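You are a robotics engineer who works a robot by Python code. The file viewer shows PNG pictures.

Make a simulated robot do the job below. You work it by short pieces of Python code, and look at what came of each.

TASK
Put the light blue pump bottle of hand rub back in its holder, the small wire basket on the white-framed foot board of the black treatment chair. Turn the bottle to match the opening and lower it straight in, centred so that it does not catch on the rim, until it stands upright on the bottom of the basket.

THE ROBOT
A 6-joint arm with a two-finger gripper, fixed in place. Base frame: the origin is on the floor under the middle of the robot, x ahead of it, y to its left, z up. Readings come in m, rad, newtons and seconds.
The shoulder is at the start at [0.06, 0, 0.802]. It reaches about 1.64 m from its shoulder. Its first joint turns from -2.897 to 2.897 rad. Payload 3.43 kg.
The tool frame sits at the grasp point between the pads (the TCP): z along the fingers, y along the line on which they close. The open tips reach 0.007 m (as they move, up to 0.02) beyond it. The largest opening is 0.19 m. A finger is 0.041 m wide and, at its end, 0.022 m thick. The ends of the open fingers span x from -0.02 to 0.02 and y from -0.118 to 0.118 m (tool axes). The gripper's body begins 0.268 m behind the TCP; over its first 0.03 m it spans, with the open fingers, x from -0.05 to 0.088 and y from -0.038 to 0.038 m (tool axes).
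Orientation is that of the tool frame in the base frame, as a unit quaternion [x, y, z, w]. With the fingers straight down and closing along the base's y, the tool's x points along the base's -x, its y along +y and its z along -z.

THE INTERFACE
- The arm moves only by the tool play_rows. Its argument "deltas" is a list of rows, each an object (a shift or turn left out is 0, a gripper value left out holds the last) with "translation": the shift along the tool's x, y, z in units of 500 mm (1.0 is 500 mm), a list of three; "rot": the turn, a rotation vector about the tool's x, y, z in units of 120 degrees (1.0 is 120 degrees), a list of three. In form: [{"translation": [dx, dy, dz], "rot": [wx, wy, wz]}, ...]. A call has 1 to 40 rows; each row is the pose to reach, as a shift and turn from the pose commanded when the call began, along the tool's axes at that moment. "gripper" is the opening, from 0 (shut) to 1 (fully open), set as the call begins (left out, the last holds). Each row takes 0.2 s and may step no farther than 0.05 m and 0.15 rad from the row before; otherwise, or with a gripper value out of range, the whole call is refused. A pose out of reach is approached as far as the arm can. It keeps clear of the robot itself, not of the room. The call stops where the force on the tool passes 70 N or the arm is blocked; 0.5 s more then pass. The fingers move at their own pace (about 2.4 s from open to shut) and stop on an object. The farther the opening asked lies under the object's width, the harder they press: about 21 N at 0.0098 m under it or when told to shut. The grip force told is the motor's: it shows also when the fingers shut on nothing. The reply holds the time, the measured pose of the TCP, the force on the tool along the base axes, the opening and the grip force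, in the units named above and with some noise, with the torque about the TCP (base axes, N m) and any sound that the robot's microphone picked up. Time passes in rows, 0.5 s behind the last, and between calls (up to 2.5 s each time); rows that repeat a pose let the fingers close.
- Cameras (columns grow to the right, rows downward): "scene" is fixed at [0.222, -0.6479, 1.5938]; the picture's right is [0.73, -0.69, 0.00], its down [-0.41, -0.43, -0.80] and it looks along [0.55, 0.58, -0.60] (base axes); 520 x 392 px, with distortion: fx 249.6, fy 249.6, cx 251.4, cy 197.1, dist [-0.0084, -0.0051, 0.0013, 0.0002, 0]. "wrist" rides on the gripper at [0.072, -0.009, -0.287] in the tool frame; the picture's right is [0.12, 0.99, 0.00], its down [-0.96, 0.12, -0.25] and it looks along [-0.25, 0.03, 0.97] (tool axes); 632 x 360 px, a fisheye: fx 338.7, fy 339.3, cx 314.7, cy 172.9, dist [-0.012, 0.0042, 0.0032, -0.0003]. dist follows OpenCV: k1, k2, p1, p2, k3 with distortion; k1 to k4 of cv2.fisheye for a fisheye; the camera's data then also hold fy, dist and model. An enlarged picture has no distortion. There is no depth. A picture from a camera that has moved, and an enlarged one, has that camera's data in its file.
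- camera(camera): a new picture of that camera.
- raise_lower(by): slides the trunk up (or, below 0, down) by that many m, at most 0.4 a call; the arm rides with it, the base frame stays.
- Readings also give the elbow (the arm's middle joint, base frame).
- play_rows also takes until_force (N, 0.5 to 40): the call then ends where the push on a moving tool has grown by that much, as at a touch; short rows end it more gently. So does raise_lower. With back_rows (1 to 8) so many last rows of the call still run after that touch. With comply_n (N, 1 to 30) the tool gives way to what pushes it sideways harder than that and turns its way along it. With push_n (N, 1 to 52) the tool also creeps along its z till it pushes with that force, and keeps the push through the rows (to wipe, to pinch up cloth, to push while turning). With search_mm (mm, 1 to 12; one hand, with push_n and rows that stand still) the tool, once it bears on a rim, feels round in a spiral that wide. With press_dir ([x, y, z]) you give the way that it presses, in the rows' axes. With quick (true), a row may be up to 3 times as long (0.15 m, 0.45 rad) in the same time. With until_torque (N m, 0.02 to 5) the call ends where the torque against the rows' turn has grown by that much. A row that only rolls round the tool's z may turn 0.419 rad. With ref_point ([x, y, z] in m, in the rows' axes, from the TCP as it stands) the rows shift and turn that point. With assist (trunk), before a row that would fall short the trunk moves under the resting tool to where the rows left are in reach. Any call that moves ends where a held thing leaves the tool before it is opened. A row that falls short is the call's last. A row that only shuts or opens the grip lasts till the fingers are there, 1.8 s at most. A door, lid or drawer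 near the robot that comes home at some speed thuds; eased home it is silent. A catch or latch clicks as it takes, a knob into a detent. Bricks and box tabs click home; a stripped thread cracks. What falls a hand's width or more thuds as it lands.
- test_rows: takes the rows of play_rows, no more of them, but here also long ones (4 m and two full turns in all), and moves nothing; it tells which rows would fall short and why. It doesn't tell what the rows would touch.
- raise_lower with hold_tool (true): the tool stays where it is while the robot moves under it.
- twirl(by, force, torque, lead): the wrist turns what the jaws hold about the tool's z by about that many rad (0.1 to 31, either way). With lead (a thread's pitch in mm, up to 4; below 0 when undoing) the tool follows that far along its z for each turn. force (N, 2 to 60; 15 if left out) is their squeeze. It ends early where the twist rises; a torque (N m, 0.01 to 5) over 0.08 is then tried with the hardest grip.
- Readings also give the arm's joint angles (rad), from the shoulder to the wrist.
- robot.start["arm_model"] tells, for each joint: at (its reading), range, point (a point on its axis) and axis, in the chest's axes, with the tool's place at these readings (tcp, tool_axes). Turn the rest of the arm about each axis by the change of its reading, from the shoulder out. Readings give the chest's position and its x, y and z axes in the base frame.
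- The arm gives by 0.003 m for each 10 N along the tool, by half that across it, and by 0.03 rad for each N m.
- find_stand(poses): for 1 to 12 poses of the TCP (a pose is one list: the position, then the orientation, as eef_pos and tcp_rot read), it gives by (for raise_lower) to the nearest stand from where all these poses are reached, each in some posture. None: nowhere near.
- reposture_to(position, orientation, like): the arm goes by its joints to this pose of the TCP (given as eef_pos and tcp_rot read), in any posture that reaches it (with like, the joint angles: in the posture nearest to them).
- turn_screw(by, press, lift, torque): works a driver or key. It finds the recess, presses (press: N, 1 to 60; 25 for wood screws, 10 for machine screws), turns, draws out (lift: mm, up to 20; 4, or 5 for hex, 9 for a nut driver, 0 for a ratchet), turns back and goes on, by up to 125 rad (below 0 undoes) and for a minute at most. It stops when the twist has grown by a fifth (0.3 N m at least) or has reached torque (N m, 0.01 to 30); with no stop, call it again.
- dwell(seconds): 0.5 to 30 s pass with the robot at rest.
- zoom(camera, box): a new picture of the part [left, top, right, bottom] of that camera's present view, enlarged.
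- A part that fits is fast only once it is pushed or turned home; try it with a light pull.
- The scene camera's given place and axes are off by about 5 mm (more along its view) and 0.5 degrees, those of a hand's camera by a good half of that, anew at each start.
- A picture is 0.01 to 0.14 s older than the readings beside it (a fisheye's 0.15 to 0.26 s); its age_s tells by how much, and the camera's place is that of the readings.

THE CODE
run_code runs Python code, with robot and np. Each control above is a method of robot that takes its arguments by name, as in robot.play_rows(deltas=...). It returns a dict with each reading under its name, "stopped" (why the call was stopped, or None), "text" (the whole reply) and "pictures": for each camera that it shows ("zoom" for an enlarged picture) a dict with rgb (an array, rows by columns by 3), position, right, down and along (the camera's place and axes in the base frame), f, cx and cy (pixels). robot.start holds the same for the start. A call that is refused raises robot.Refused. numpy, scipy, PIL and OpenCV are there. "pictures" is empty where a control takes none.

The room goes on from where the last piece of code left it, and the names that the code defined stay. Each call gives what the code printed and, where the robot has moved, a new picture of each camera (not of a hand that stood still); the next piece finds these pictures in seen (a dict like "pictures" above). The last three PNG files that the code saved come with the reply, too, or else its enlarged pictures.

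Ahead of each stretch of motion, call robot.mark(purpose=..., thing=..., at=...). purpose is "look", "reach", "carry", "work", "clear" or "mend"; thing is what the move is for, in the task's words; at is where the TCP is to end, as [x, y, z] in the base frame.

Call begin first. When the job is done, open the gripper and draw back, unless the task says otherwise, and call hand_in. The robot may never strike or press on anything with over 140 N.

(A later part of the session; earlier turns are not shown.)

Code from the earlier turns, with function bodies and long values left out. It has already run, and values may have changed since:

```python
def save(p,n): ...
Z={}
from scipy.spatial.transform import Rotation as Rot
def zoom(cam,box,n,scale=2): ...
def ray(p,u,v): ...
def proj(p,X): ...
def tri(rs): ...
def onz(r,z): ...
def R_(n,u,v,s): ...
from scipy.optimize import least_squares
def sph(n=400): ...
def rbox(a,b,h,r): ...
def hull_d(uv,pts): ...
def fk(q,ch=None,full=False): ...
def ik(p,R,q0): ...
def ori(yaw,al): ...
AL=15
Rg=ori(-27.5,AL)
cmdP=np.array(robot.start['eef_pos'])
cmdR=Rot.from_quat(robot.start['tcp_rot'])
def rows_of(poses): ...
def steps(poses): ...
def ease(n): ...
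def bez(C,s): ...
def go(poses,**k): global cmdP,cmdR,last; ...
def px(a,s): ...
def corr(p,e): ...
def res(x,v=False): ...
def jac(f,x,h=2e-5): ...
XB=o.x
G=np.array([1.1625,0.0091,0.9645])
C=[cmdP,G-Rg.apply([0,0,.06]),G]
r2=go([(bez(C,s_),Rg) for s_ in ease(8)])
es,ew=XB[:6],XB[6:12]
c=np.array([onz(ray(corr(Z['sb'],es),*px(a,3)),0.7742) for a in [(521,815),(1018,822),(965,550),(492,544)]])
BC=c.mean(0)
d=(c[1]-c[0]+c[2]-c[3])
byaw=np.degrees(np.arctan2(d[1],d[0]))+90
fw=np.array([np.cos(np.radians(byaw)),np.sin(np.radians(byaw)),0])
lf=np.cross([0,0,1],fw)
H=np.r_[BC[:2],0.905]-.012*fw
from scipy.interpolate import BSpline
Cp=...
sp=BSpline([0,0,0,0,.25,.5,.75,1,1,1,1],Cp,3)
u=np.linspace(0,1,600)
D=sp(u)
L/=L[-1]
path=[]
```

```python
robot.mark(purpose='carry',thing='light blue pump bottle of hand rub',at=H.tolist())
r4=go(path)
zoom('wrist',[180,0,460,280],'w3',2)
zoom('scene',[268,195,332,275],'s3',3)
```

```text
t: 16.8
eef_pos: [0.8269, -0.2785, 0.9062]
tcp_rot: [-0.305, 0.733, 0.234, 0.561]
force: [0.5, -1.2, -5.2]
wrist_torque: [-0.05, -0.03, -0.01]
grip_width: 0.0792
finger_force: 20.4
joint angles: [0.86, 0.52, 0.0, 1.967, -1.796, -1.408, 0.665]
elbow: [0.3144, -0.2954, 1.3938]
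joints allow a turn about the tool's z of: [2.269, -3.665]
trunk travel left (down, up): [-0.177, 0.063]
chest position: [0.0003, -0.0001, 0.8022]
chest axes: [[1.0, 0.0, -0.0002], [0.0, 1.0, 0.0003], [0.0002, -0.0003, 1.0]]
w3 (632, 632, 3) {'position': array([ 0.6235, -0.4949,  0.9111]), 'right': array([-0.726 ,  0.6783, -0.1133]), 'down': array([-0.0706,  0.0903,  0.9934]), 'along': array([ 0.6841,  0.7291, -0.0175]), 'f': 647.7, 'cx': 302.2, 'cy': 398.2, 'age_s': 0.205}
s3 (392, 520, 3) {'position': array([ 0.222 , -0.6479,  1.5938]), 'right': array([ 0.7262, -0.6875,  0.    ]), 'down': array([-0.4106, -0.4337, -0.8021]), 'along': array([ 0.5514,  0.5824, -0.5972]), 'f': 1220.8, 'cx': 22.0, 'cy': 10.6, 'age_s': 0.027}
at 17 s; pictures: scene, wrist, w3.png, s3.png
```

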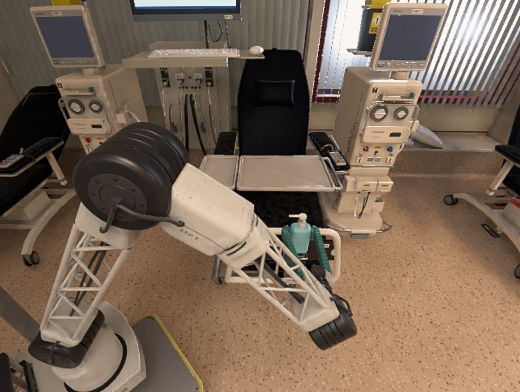

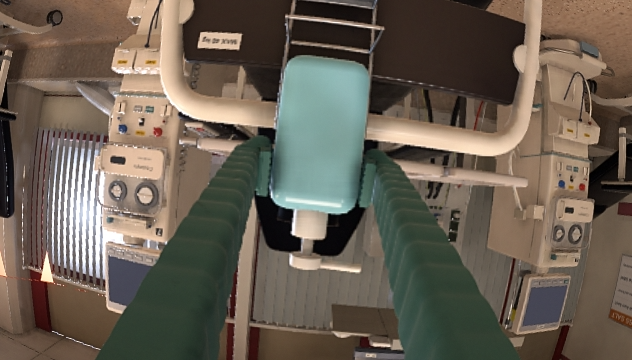

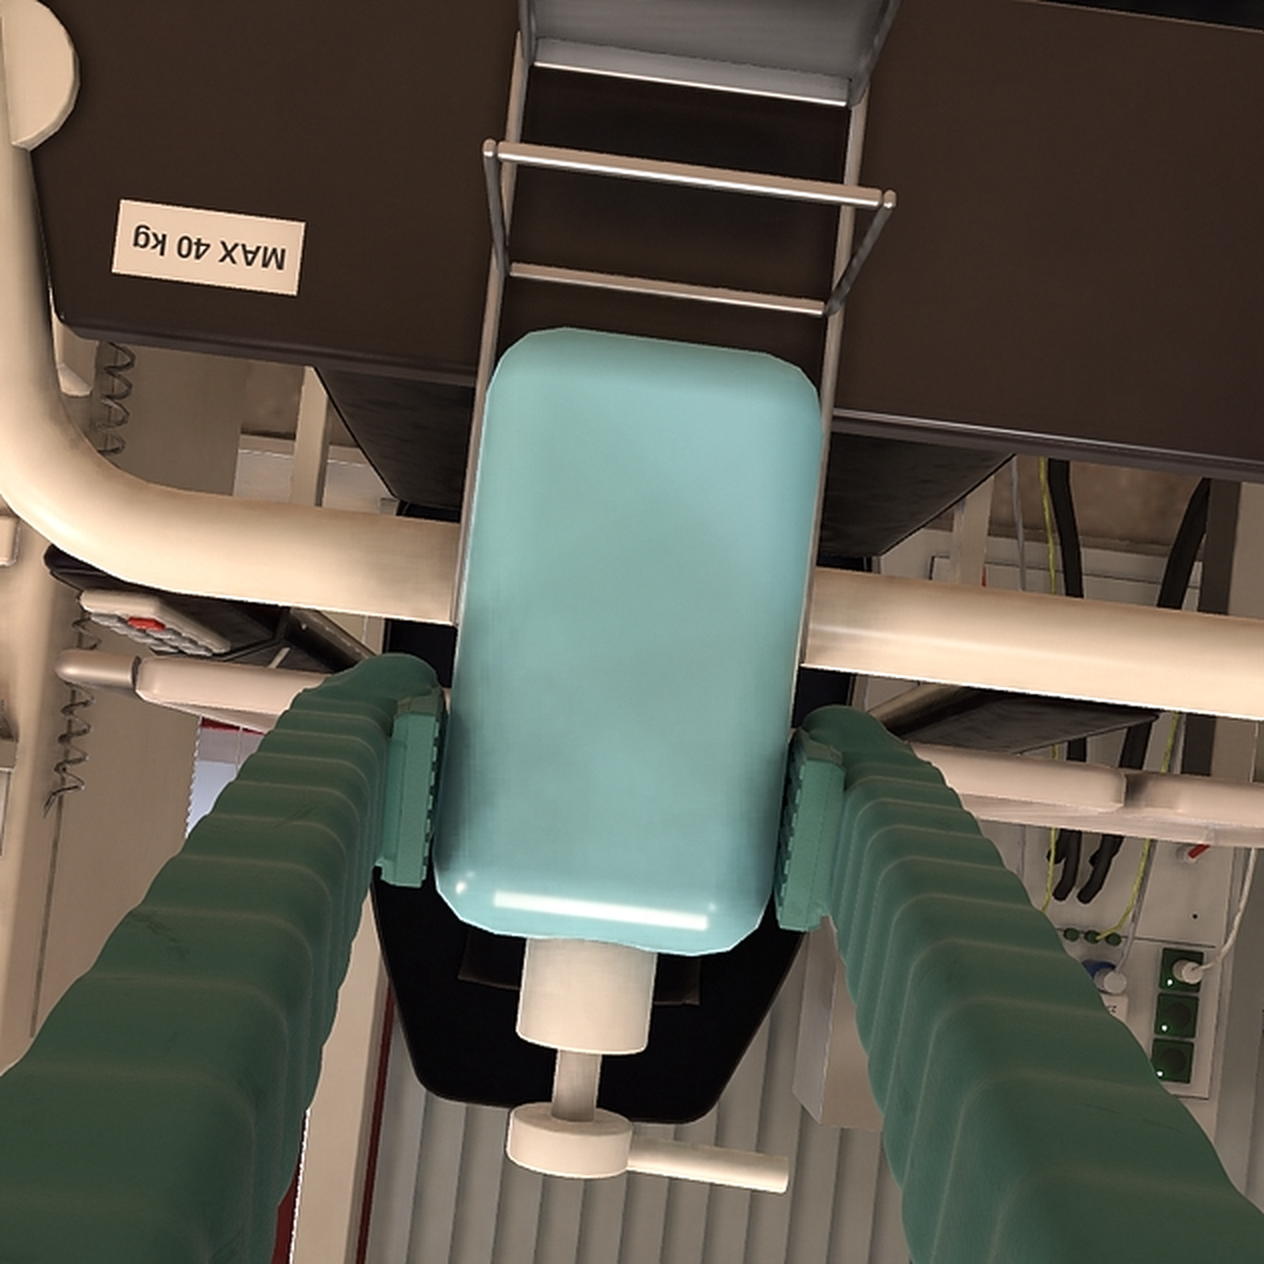

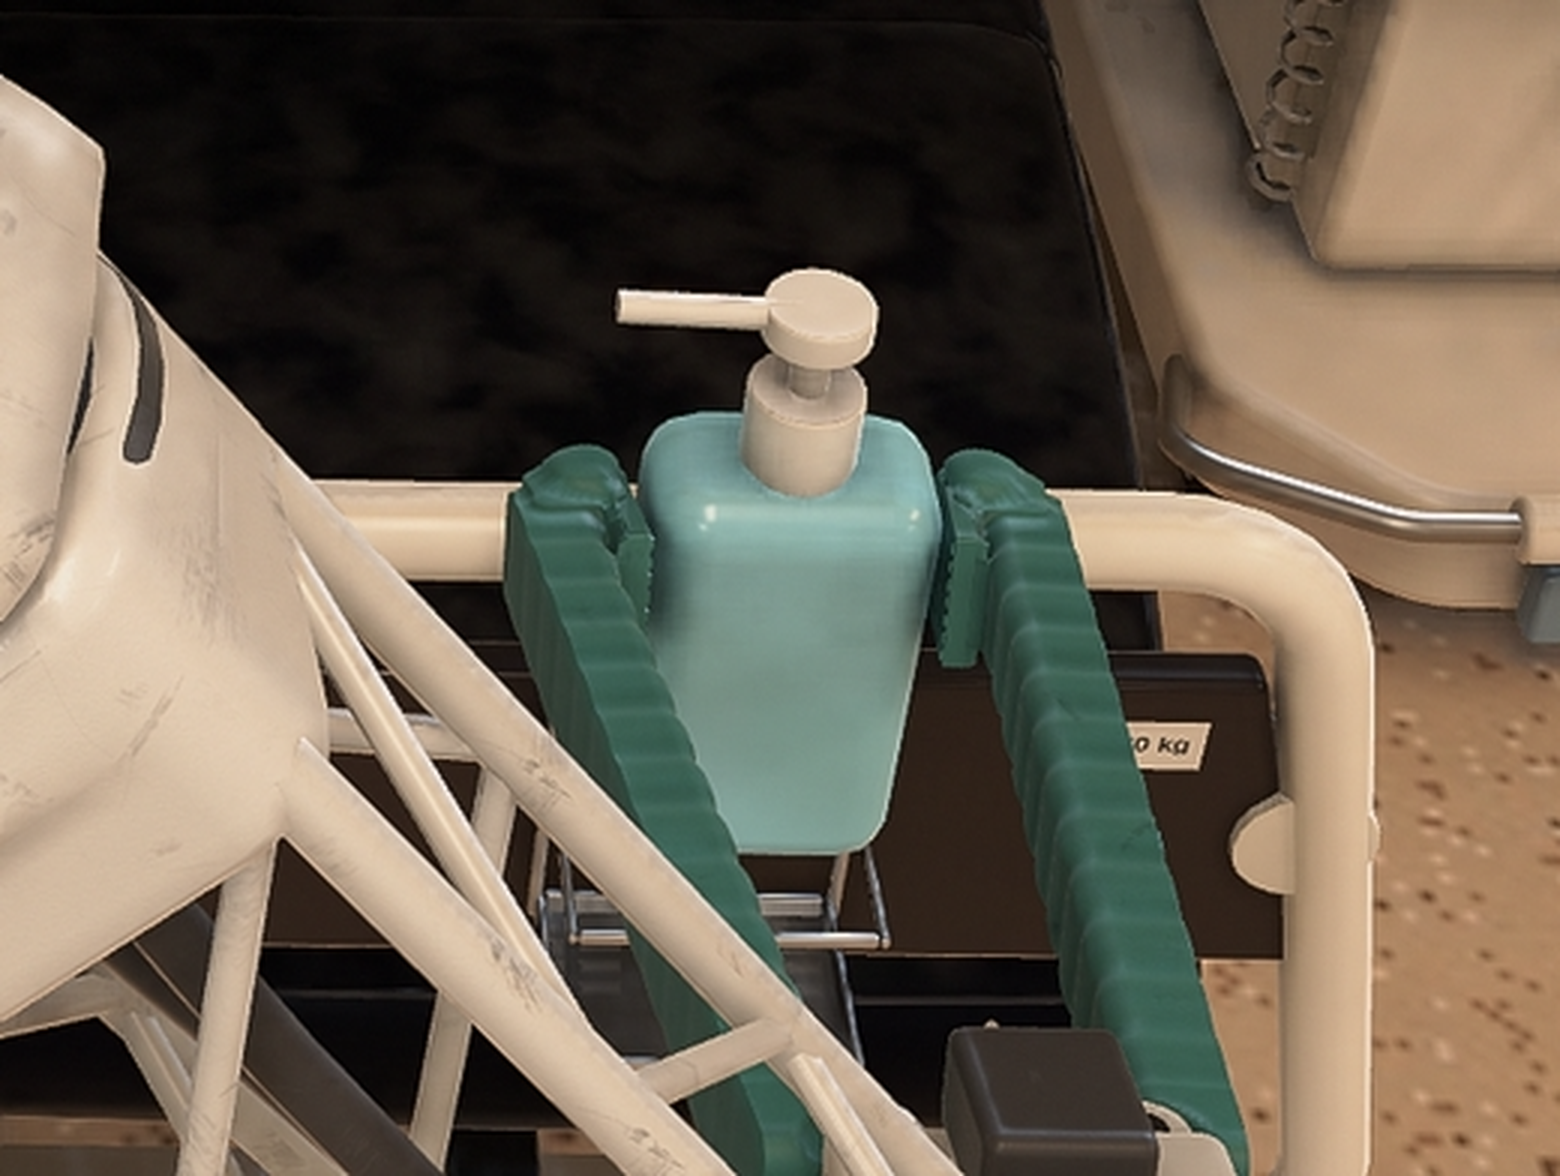

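```python
silw3=px([(566,328),(530,333),(503,353),(487,392),(471,520),(456,650),(435,872),(441,899),(461,921),(497,935),(690,955),(730,950),(757,929),(772,896),(797,680),(812,520),(821,424),(816,392),(798,367),(768,353),(670,340)],2)
sils3=px([(700,412),(668,420),(647,442),(639,475),(890,419),(920,440),(937,478),(922,650),(905,735),(888,812),(876,839),(846,853),(790,853),(745,852)],3)
rimobs={'sb':(3,[(521,815),(1018,822),(965,550),(492,544)]),'w3':(2,[(889,203),(489,152),(505,273),(831,311)]),'wb2':(2,[(543,336),(188,662)])}
def res2(x,v=False):
    es,ew=x[:6],x[6:12];a,b,h,r=x[16:20]
    bp=x[20:23];bR=Rot.from_euler('ZYX',x[23:26]);kc=x[26:29];ky,ka,kb=x[29:32];nl,nh,hh=x[32:35]
    X=bR.apply(rbox(a,b,h,r))+bp
    cam=lambda n:corr(Z[n],es if n[0]=='s' else ew)
    out=[res(x[:20]),hull_d(proj(cam('w3'),X),silw3)/.7,hull_d(proj(cam('s3'),X),sils3)/.6]
    K=Rot.from_euler('z',ky).apply([[-kb/2,ka/2,0],[-kb/2,-ka/2,0],[kb/2,-ka/2,0],[kb/2,ka/2,0]])+kc
    for n,(s,uv) in rimobs.items(): out.append((proj(cam(n),K[:len(uv)])-px(uv,s)).ravel()/(3 if n=='wb2' else .8))
    N=bR.apply([nl,0,nh])+bp;N0=Rot.from_euler('z',x[15]).apply([nl,0,nh])+x[12:15]
    for n,s,uv,Y in [('w3',2,(787,1175),N),('s3',3,(621,306),N),('sbo',3,(703,92),N0),('w1',2,(807,1137),N0),('s3',3,(821,304),bR.apply([0,0,hh])+bp),('sbo',3,(808,192),x[12:15]+[0,0,hh])]:
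        out.append((proj(cam(n),Y)[0]-px(uv,s))/.8)
    return np.concatenate(out)
x0=np.r_[XB,H[:2],.806,np.radians(135.3),0,0,BC,np.radians(45.3),.087,.0625,.05,.184,.187]
o=least_squares(res2,x0,jac=lambda x:jac(res2,x),x_scale=.01,max_nfev=12);X2=o.x
print(X2);print(o.fun[68:])
cov=np.linalg.inv(o.jac.T@o.jac);print(np.sqrt(np.diag(cov))[20:])
dd=X2[26:29]-X2[20:23];print('basket - bottle base: fwd,left,up',dd@fw,dd@lf,dd[2],'bottle ypr',np.degrees(X2[23:26]),'basket yaw',np.degrees(X2[29]))
g=np.zeros(len(X2));g[26:29]=fw;g[20:23]=-fw;print('sd fwd',np.sqrt(g@cov@g))
up=Rot.from_euler('ZYX',X2[23:26]).apply([0,0,1]);print('lean fwd,left',up@fw,up@lf)
```

```text
[-0.0056  0.0058 -0.0057 -0.0019  0.0037  0.0058 -0.0025  0.0013 -0.0032
  0.0022  0.0017  0.004   1.1623  0.0092  0.8652  1.0866  0.076   0.0493
  0.1356  0.0159  0.8257 -0.2803  0.8044  2.3489 -0.0003  0.0029  0.8336
 -0.2696  0.7707  0.7888  0.0875  0.0626  0.0502  0.1846  0.1862]
[-0.1078 -0.6119 -0.6946 -0.9965  0.1399  0.4067 -1.0465  0.9044  0.4333
  0.3199 -0.0505 -0.1109 -0.4215 -0.1003  1.0492 -0.5628 -1.286   0.0233
  0.7454  0.4164  0.655  -0.0503  0.7104  0.6986  0.4007 -0.434  -0.2385
  1.0574  0.564   0.3369 -0.6512  0.9791 -0.0305 -0.1729 -0.2167  0.0073
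  0.1705  0.7216 -0.1729 -0.0165  0.467  -1.0781  0.655  -0.4499 -0.627
  1.1228  0.1336 -0.6169  0.1622 -0.8119  1.3405  0.3205 -0.5612  0.2158
  0.5203  0.1191  0.2625 -0.7321 -0.3578 -0.1248  0.7264 -0.3598  0.09
  0.2619 -0.0892  0.5383  0.148 ]
[0.0007 0.0005 0.0015 0.0121 0.002  0.0054 0.0008 0.0007 0.0014 0.0036
 0.0004 0.0005 0.0003 0.0006 0.0007]
basket - bottle base: fwd,left,up 0.013201760264553185 0.0019633156402021675 -0.0337908184042881 bottle ypr [134.5808  -0.0172   0.167 ] basket yaw 45.19223306038809
sd fwd 0.0007373666433721553
lean fwd,left 0.002911521042957968 -0.0003360473383461105
at 17 s; pictures: none, as the robot has not moved
```

```python
H2=H+np.r_[dd[:2],-.023];yb=byaw+.5
robot.mark(purpose='carry',thing='light blue pump bottle of hand rub',at=H2.tolist())
C=[H,H2+[0,0,.014],H2]
r5=go([(bez(C,s_),ori(byaw+.5*s_,AL)) for s_ in ease(5)])
p=zoom('wrist',[180,0,460,280],'w4',2);ps=zoom('scene',[268,195,332,275],'s4',3)
```

```text
t: 18.0
eef_pos: [0.8329, -0.2684, 0.8824]
tcp_rot: [-0.307, 0.733, 0.235, 0.56]
force: [-0.2, 0.1, -4.8]
wrist_torque: [-0.02, -0.02, 0.01]
grip_width: 0.0792
finger_force: 20.6
joint angles: [0.843, 0.545, 0.0, 1.979, -1.782, -1.396, 0.627]
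elbow: [0.3321, -0.3061, 1.3828]
joints allow a turn about the tool's z of: [2.269, -3.491]
trunk travel left (down, up): [-0.177, 0.063]
chest position: [0.0003, -0.0001, 0.8022]
chest axes: [[1.0, 0.0, -0.0002], [0.0, 1.0, 0.0002], [0.0002, -0.0002, 1.0]]
w4 (632, 632, 3) {'position': array([ 0.6329, -0.4857,  0.8881]), 'right': array([-0.7318,  0.672 , -0.1143]), 'down': array([-0.0743,  0.0881,  0.9933]), 'along': array([ 0.6775,  0.7354, -0.0146]), 'f': 647.7, 'cx': 302.2, 'cy': 398.2, 'age_s': 0.184}
s4 (392, 520, 3) {'position': array([ 0.222 , -0.6479,  1.5938]), 'right': array([ 0.7262, -0.6875,  0.    ]), 'down': array([-0.4106, -0.4337, -0.8021]), 'along': array([ 0.5514,  0.5824, -0.5972]), 'f': 1220.8, 'cx': 22.0, 'cy': 10.6, 'age_s': 0.039}
at 18 s; pictures: scene, wrist, w4.png, s4.png
```

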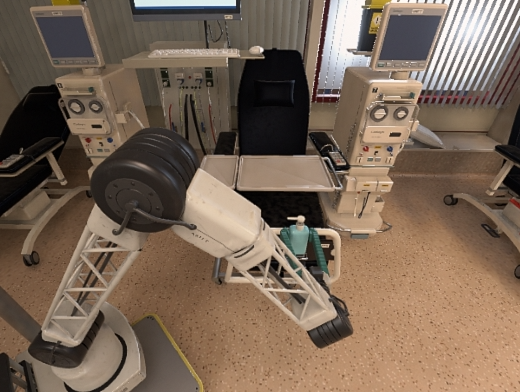

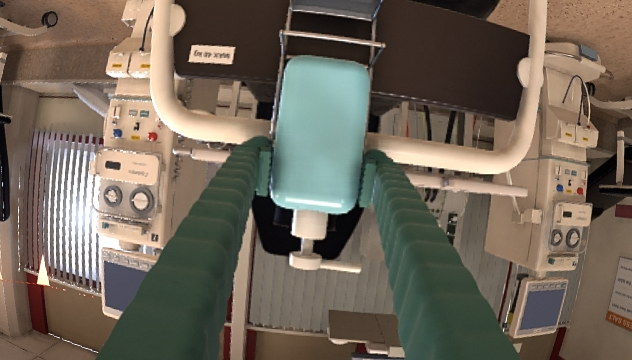

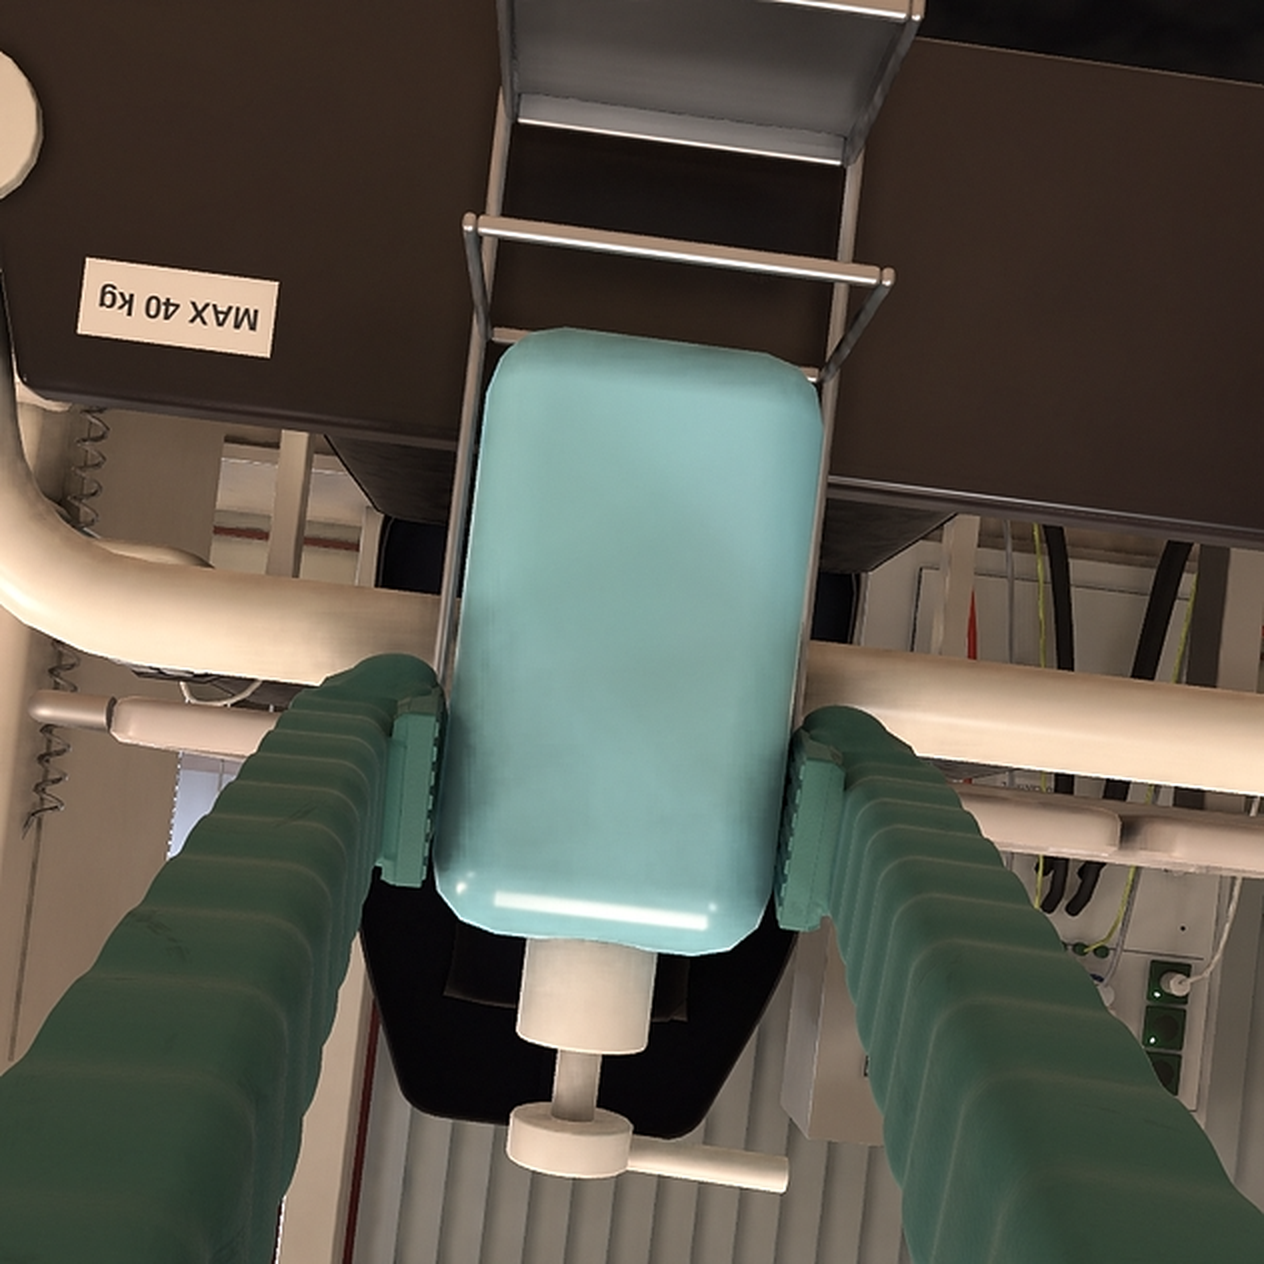

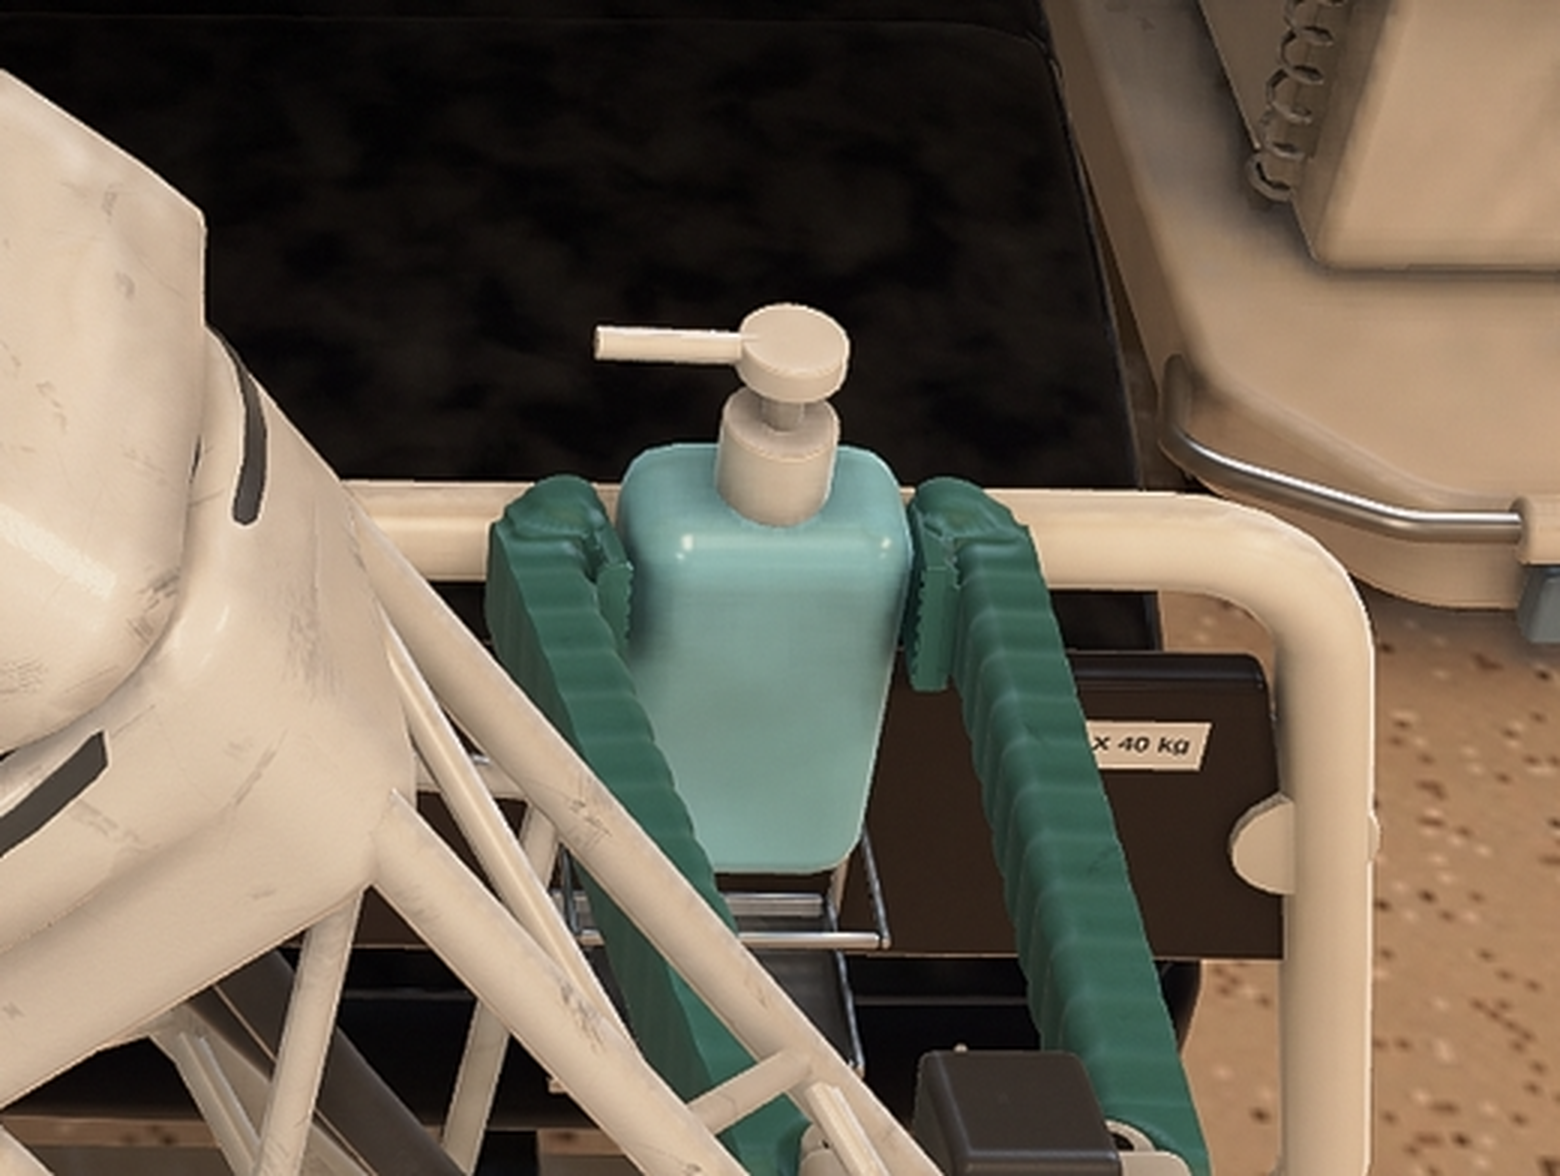

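```python
es,ew=X2[:6],X2[6:12];ka,kb=X2[30:32]
def rimfit(x):
    K=Rot.from_euler('z',x[3]).apply([[-kb/2,ka/2,0],[-kb/2,-ka/2,0],[kb/2,-ka/2,0],[kb/2,ka/2,0]])+x[:3]
    return (proj(corr(Z['w3'],ew),K)-px([(887,281),(469,226),(488,339),(823,379)],2)).ravel()
o=least_squares(rimfit,X2[26:30]);e=o.x[:3]-X2[20:23];print('wrist',e@fw,e@lf,e[2],np.degrees(o.x[3]),o.fun)
N=onz(ray(corr(Z['s4'],es),*px((794,339),3)),X2[22]+X2[34]-.0235);e=X2[26:29]-N;print('scene',e@fw,e@lf)
o_,d_=ray(corr(Z['w3'],ew),*px((693,59),2));t=((X2[26:29]-o_)@fw+kb/2-.0015)/(d_@fw);print('floor',o_+t*d_)
```

```text
wrist 0.0010400022353661302 0.0006928716980768336 -0.011396664523042777 44.81017780397914 [-0.4121 -0.7162  0.6269  0.4899 -0.8804 -0.2837  0.6155  0.5577]
scene -0.0006128477845456068 -0.0002323638226282179
floor [ 0.8546 -0.2485  0.708 ]
at 18 s; pictures: none, as the robot has not moved
```

```python
Rb=cmdR
robot.mark(purpose='carry',thing='light blue pump bottle of hand rub',at=(H2-[0,0,.074]).tolist())
dz=list(np.arange(.005,.0651,.005))+[.068,.070,.0715,.073,.074,.075,.076,.077,.078,.079]
r6=go([(H2-[0,0,z],Rb) for z in dz],until_force=4)
p=zoom('wrist',[180,0,460,280],'w5',2);ps=zoom('scene',[268,205,332,285],'s5',3)
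```

```text
t: 22.2
eef_pos: [0.8356, -0.2681, 0.8115]
tcp_rot: [-0.309, 0.732, 0.236, 0.56]
force: [0.1, -0.3, -2.5]
wrist_torque: [-0.03, -0.06, 0.0]
grip_width: 0.0792
finger_force: 20.5
joint angles: [0.843, 0.628, 0.0, 2.009, -1.761, -1.372, 0.513]
elbow: [0.3622, -0.3394, 1.3457]
joints allow a turn about the tool's z of: [2.443, -3.491]
trunk travel left (down, up): [-0.177, 0.063]
chest position: [0.0003, -0.0001, 0.8021]
chest axes: [[1.0, 0.0, -0.0001], [0.0, 1.0, 0.0002], [0.0001, -0.0002, 1.0]]
stopped in row 19: the force on the tool changed by as much as was asked; the commanded pose now lies on the row's line, as far along as the tool got
w5 (632, 632, 3) {'position': array([ 0.6345, -0.4859,  0.8161]), 'right': array([-0.7322,  0.6714, -0.1144]), 'down': array([-0.0727,  0.0899,  0.9933]), 'along': array([ 0.6771,  0.7356, -0.0171]), 'f': 647.7, 'cx': 302.2, 'cy': 398.2, 'age_s': 0.207}
s5 (392, 520, 3) {'position': array([ 0.222 , -0.6479,  1.5938]), 'right': array([ 0.7262, -0.6875,  0.    ]), 'down': array([-0.4106, -0.4337, -0.8021]), 'along': array([ 0.5514,  0.5824, -0.5972]), 'f': 1220.8, 'cx': 22.0, 'cy': -38.4, 'age_s': 0.029}
at 22 s; pictures: scene, wrist, w5.png, s5.png
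```

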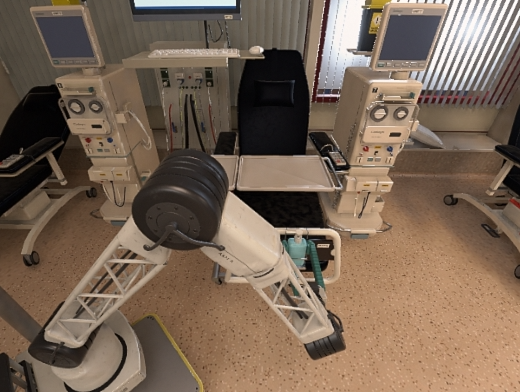

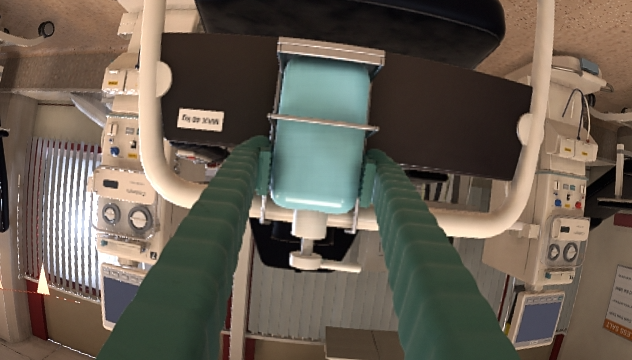

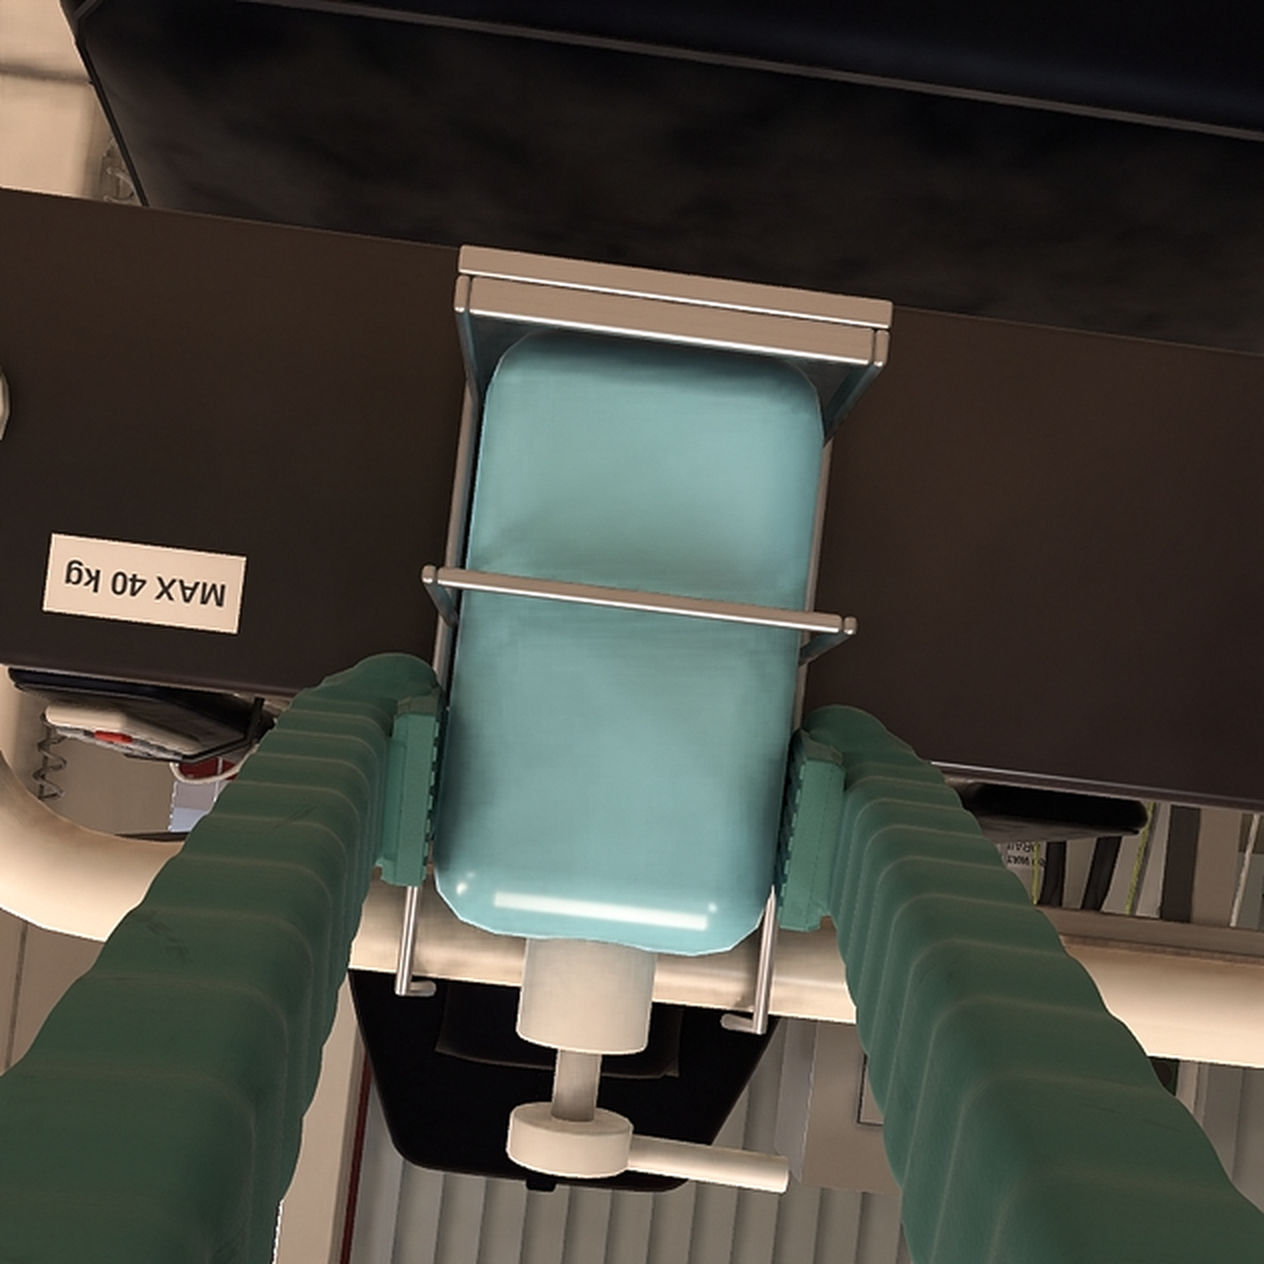

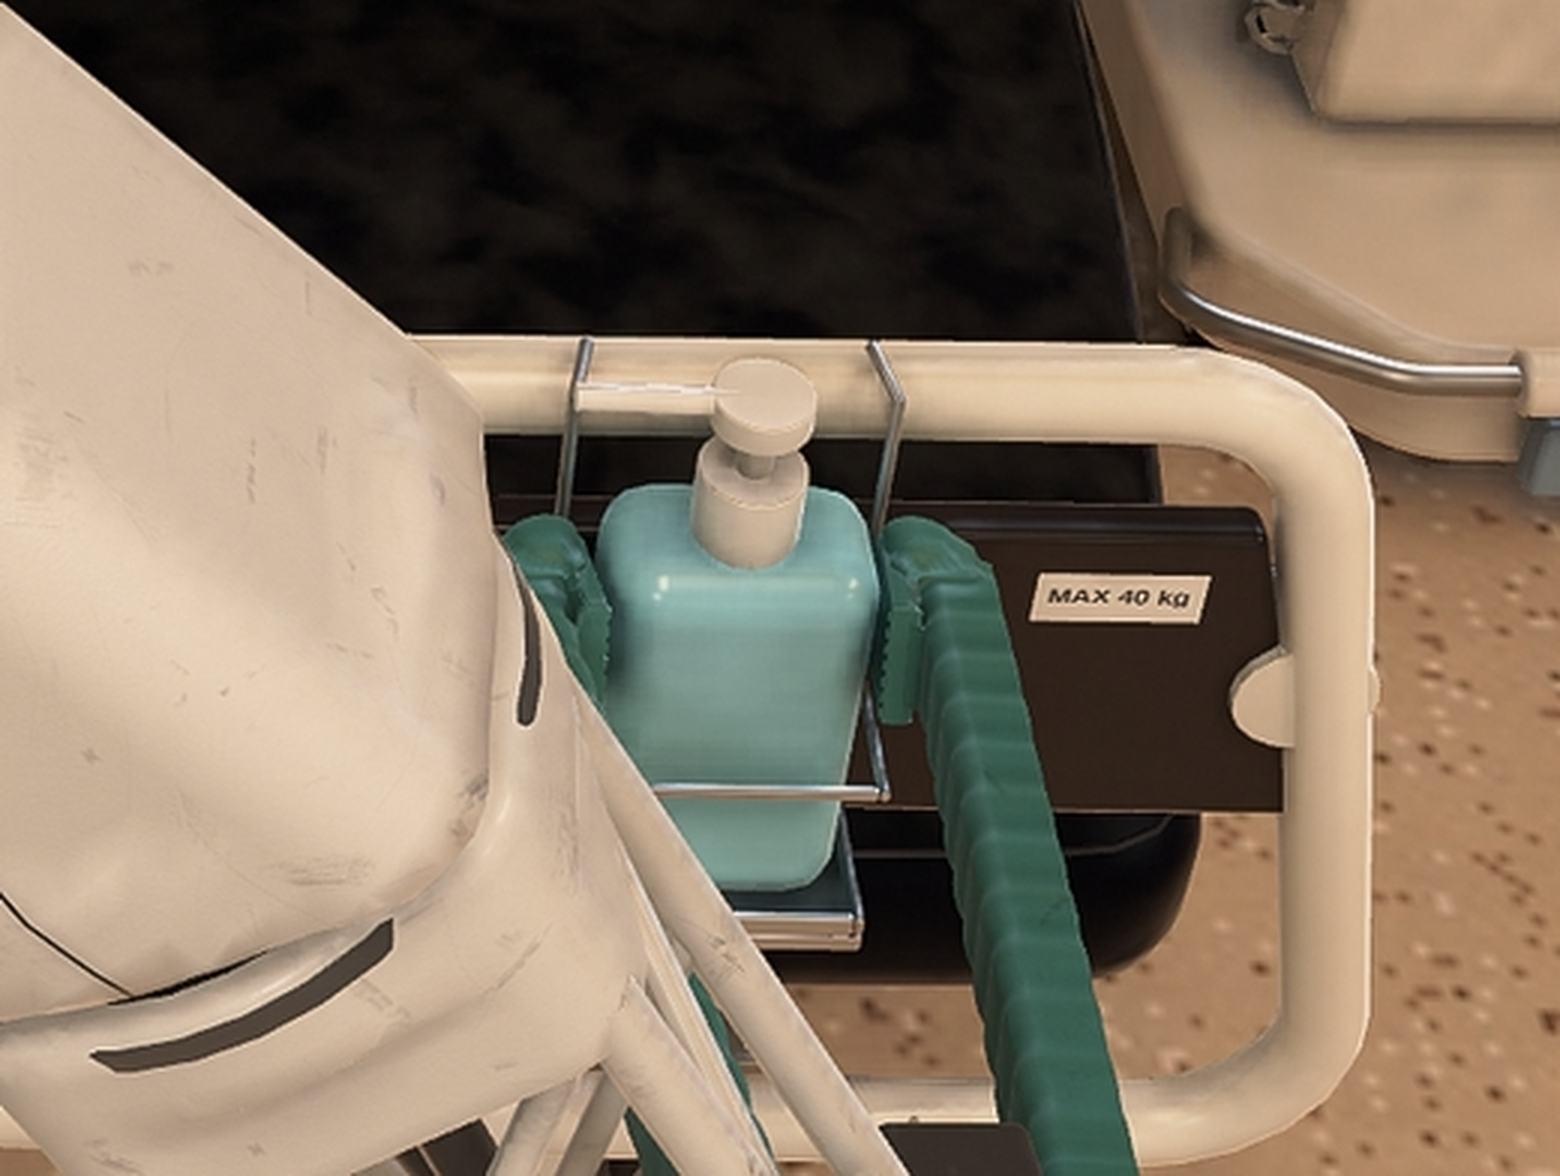

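```python
P0=cmdP.copy();R0=cmdR;E=P0-R0.apply([0,0,.14])
robot.mark(purpose='clear',thing='light blue pump bottle of hand rub',at=E.tolist())
r7=go([(P0,R0)],gripper=0.62)
if r7['grip_width']>0.1:
    r8=go([(P0+(E-P0)*s_,R0) for s_ in ease(8)],gripper=1.0)
p=zoom('wrist',[215,40,415,240],'w6',2);ps=zoom('scene',[268,205,332,285],'s6',2)
```

```text
t: 23.2
eef_pos: [0.8357, -0.2683, 0.8112]
tcp_rot: [-0.308, 0.732, 0.236, 0.56]
force: [-0.4, -1.1, 0.0]
mean force: [-0.09, -0.08, -0.66]
wrist_torque: [-0.01, -0.02, -0.04]
grip_width: 0.1171
finger_force: 0.1
joint angles: [0.843, 0.63, 0.0, 2.009, -1.761, -1.372, 0.513]
elbow: [0.3631, -0.3428, 1.3485]
joints allow a turn about the tool's z of: [2.443, -3.491]
trunk travel left (down, up): [-0.177, 0.063]
chest position: [0.0003, 0.0, 0.8022]
chest axes: [[1.0, 0.0, -0.0001], [0.0, 1.0, 0.0002], [0.0001, -0.0002, 1.0]]
t: 25.2
eef_pos: [0.7412, -0.3661, 0.8467]
tcp_rot: [-0.308, 0.731, 0.236, 0.561]
force: [0.5, -0.3, 0.0]
wrist_torque: [0.01, -0.01, 0.01]
grip_width: 0.1895
finger_force: 0.1
joint angles: [1.021, 0.607, 0.0, 1.95, -1.92, -1.484, 0.567]
elbow: [0.2926, -0.3775, 1.3573]
joints allow a turn about the tool's z of: [2.443, -3.491]
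trunk travel left (down, up): [-0.177, 0.063]
chest position: [0.0003, -0.0001, 0.8022]
chest axes: [[1.0, 0.0001, -0.0001], [-0.0001, 1.0, 0.0003], [0.0001, -0.0003, 1.0]]
w6 (632, 632, 3) {'position': array([ 0.5404, -0.5849,  0.8516]), 'right': array([-0.7308,  0.6727, -0.116 ]), 'down': array([-0.0756,  0.0891,  0.9931]), 'along': array([ 0.6784,  0.7345, -0.0143]), 'f': 980.3, 'cx': 314.7, 'cy': 424.3, 'age_s': 0.179}
s6 (392, 520, 3) {'position': array([ 0.222 , -0.6479,  1.5938]), 'right': array([ 0.7262, -0.6875,  0.    ]), 'down': array([-0.4106, -0.4337, -0.8021]), 'along': array([ 0.5514,  0.5824, -0.5972]), 'f': 1220.8, 'cx': 22.0, 'cy': -38.4, 'age_s': 0.034}
at 25 s; pictures: scene, wrist, w6.png, s6.png
```

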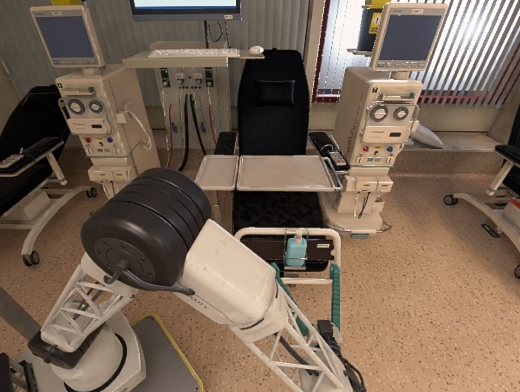

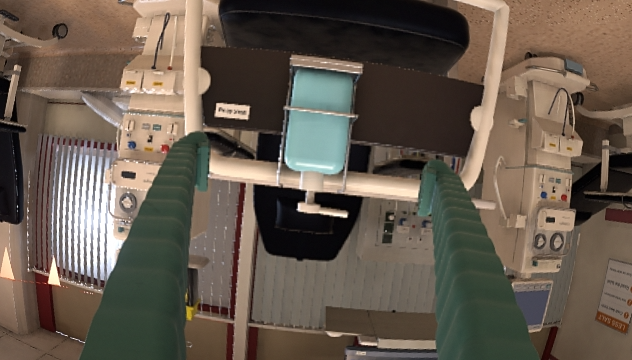

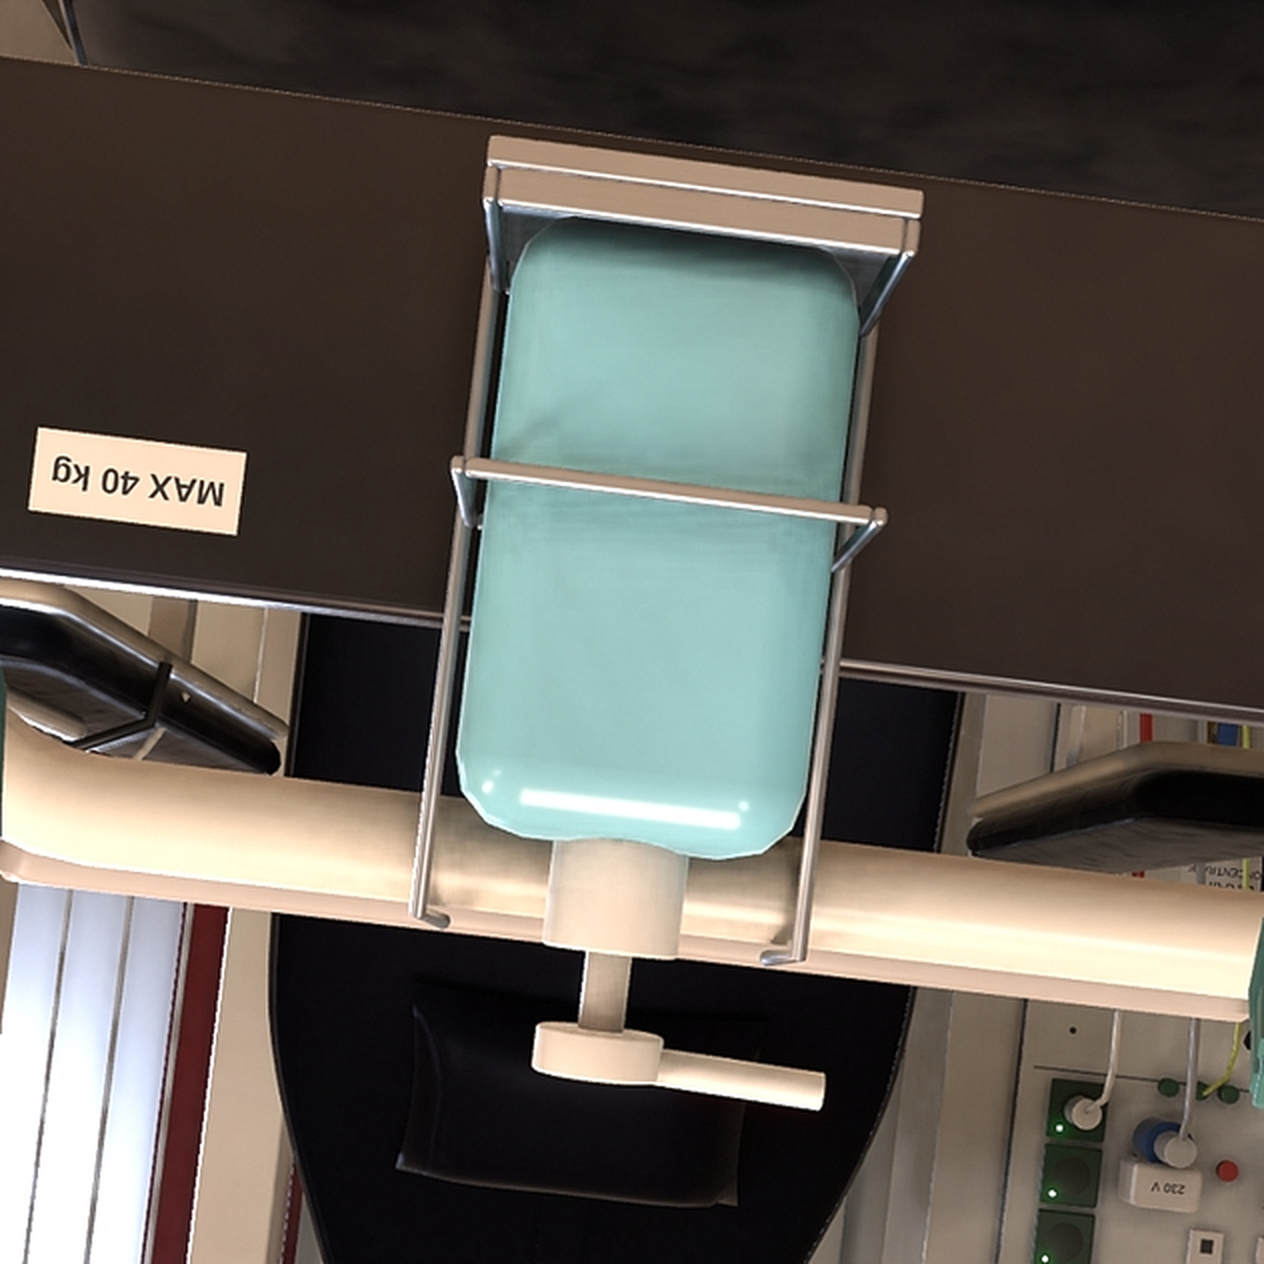

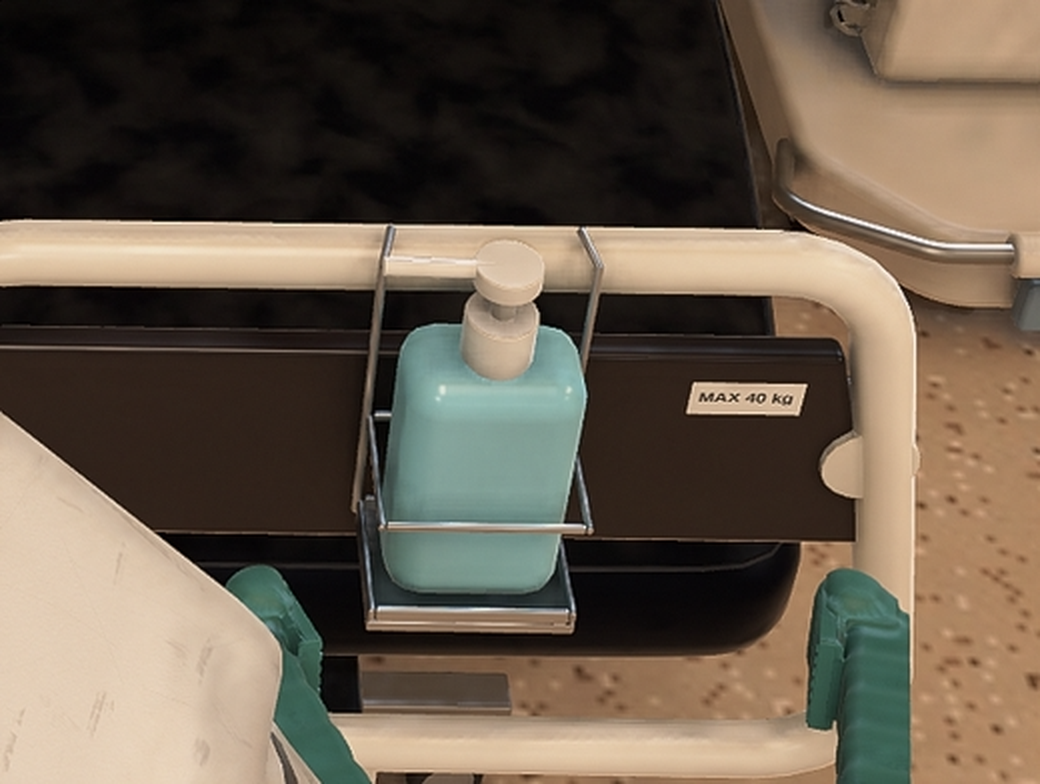

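Request:
hand_in()

```text
Handed in.
```

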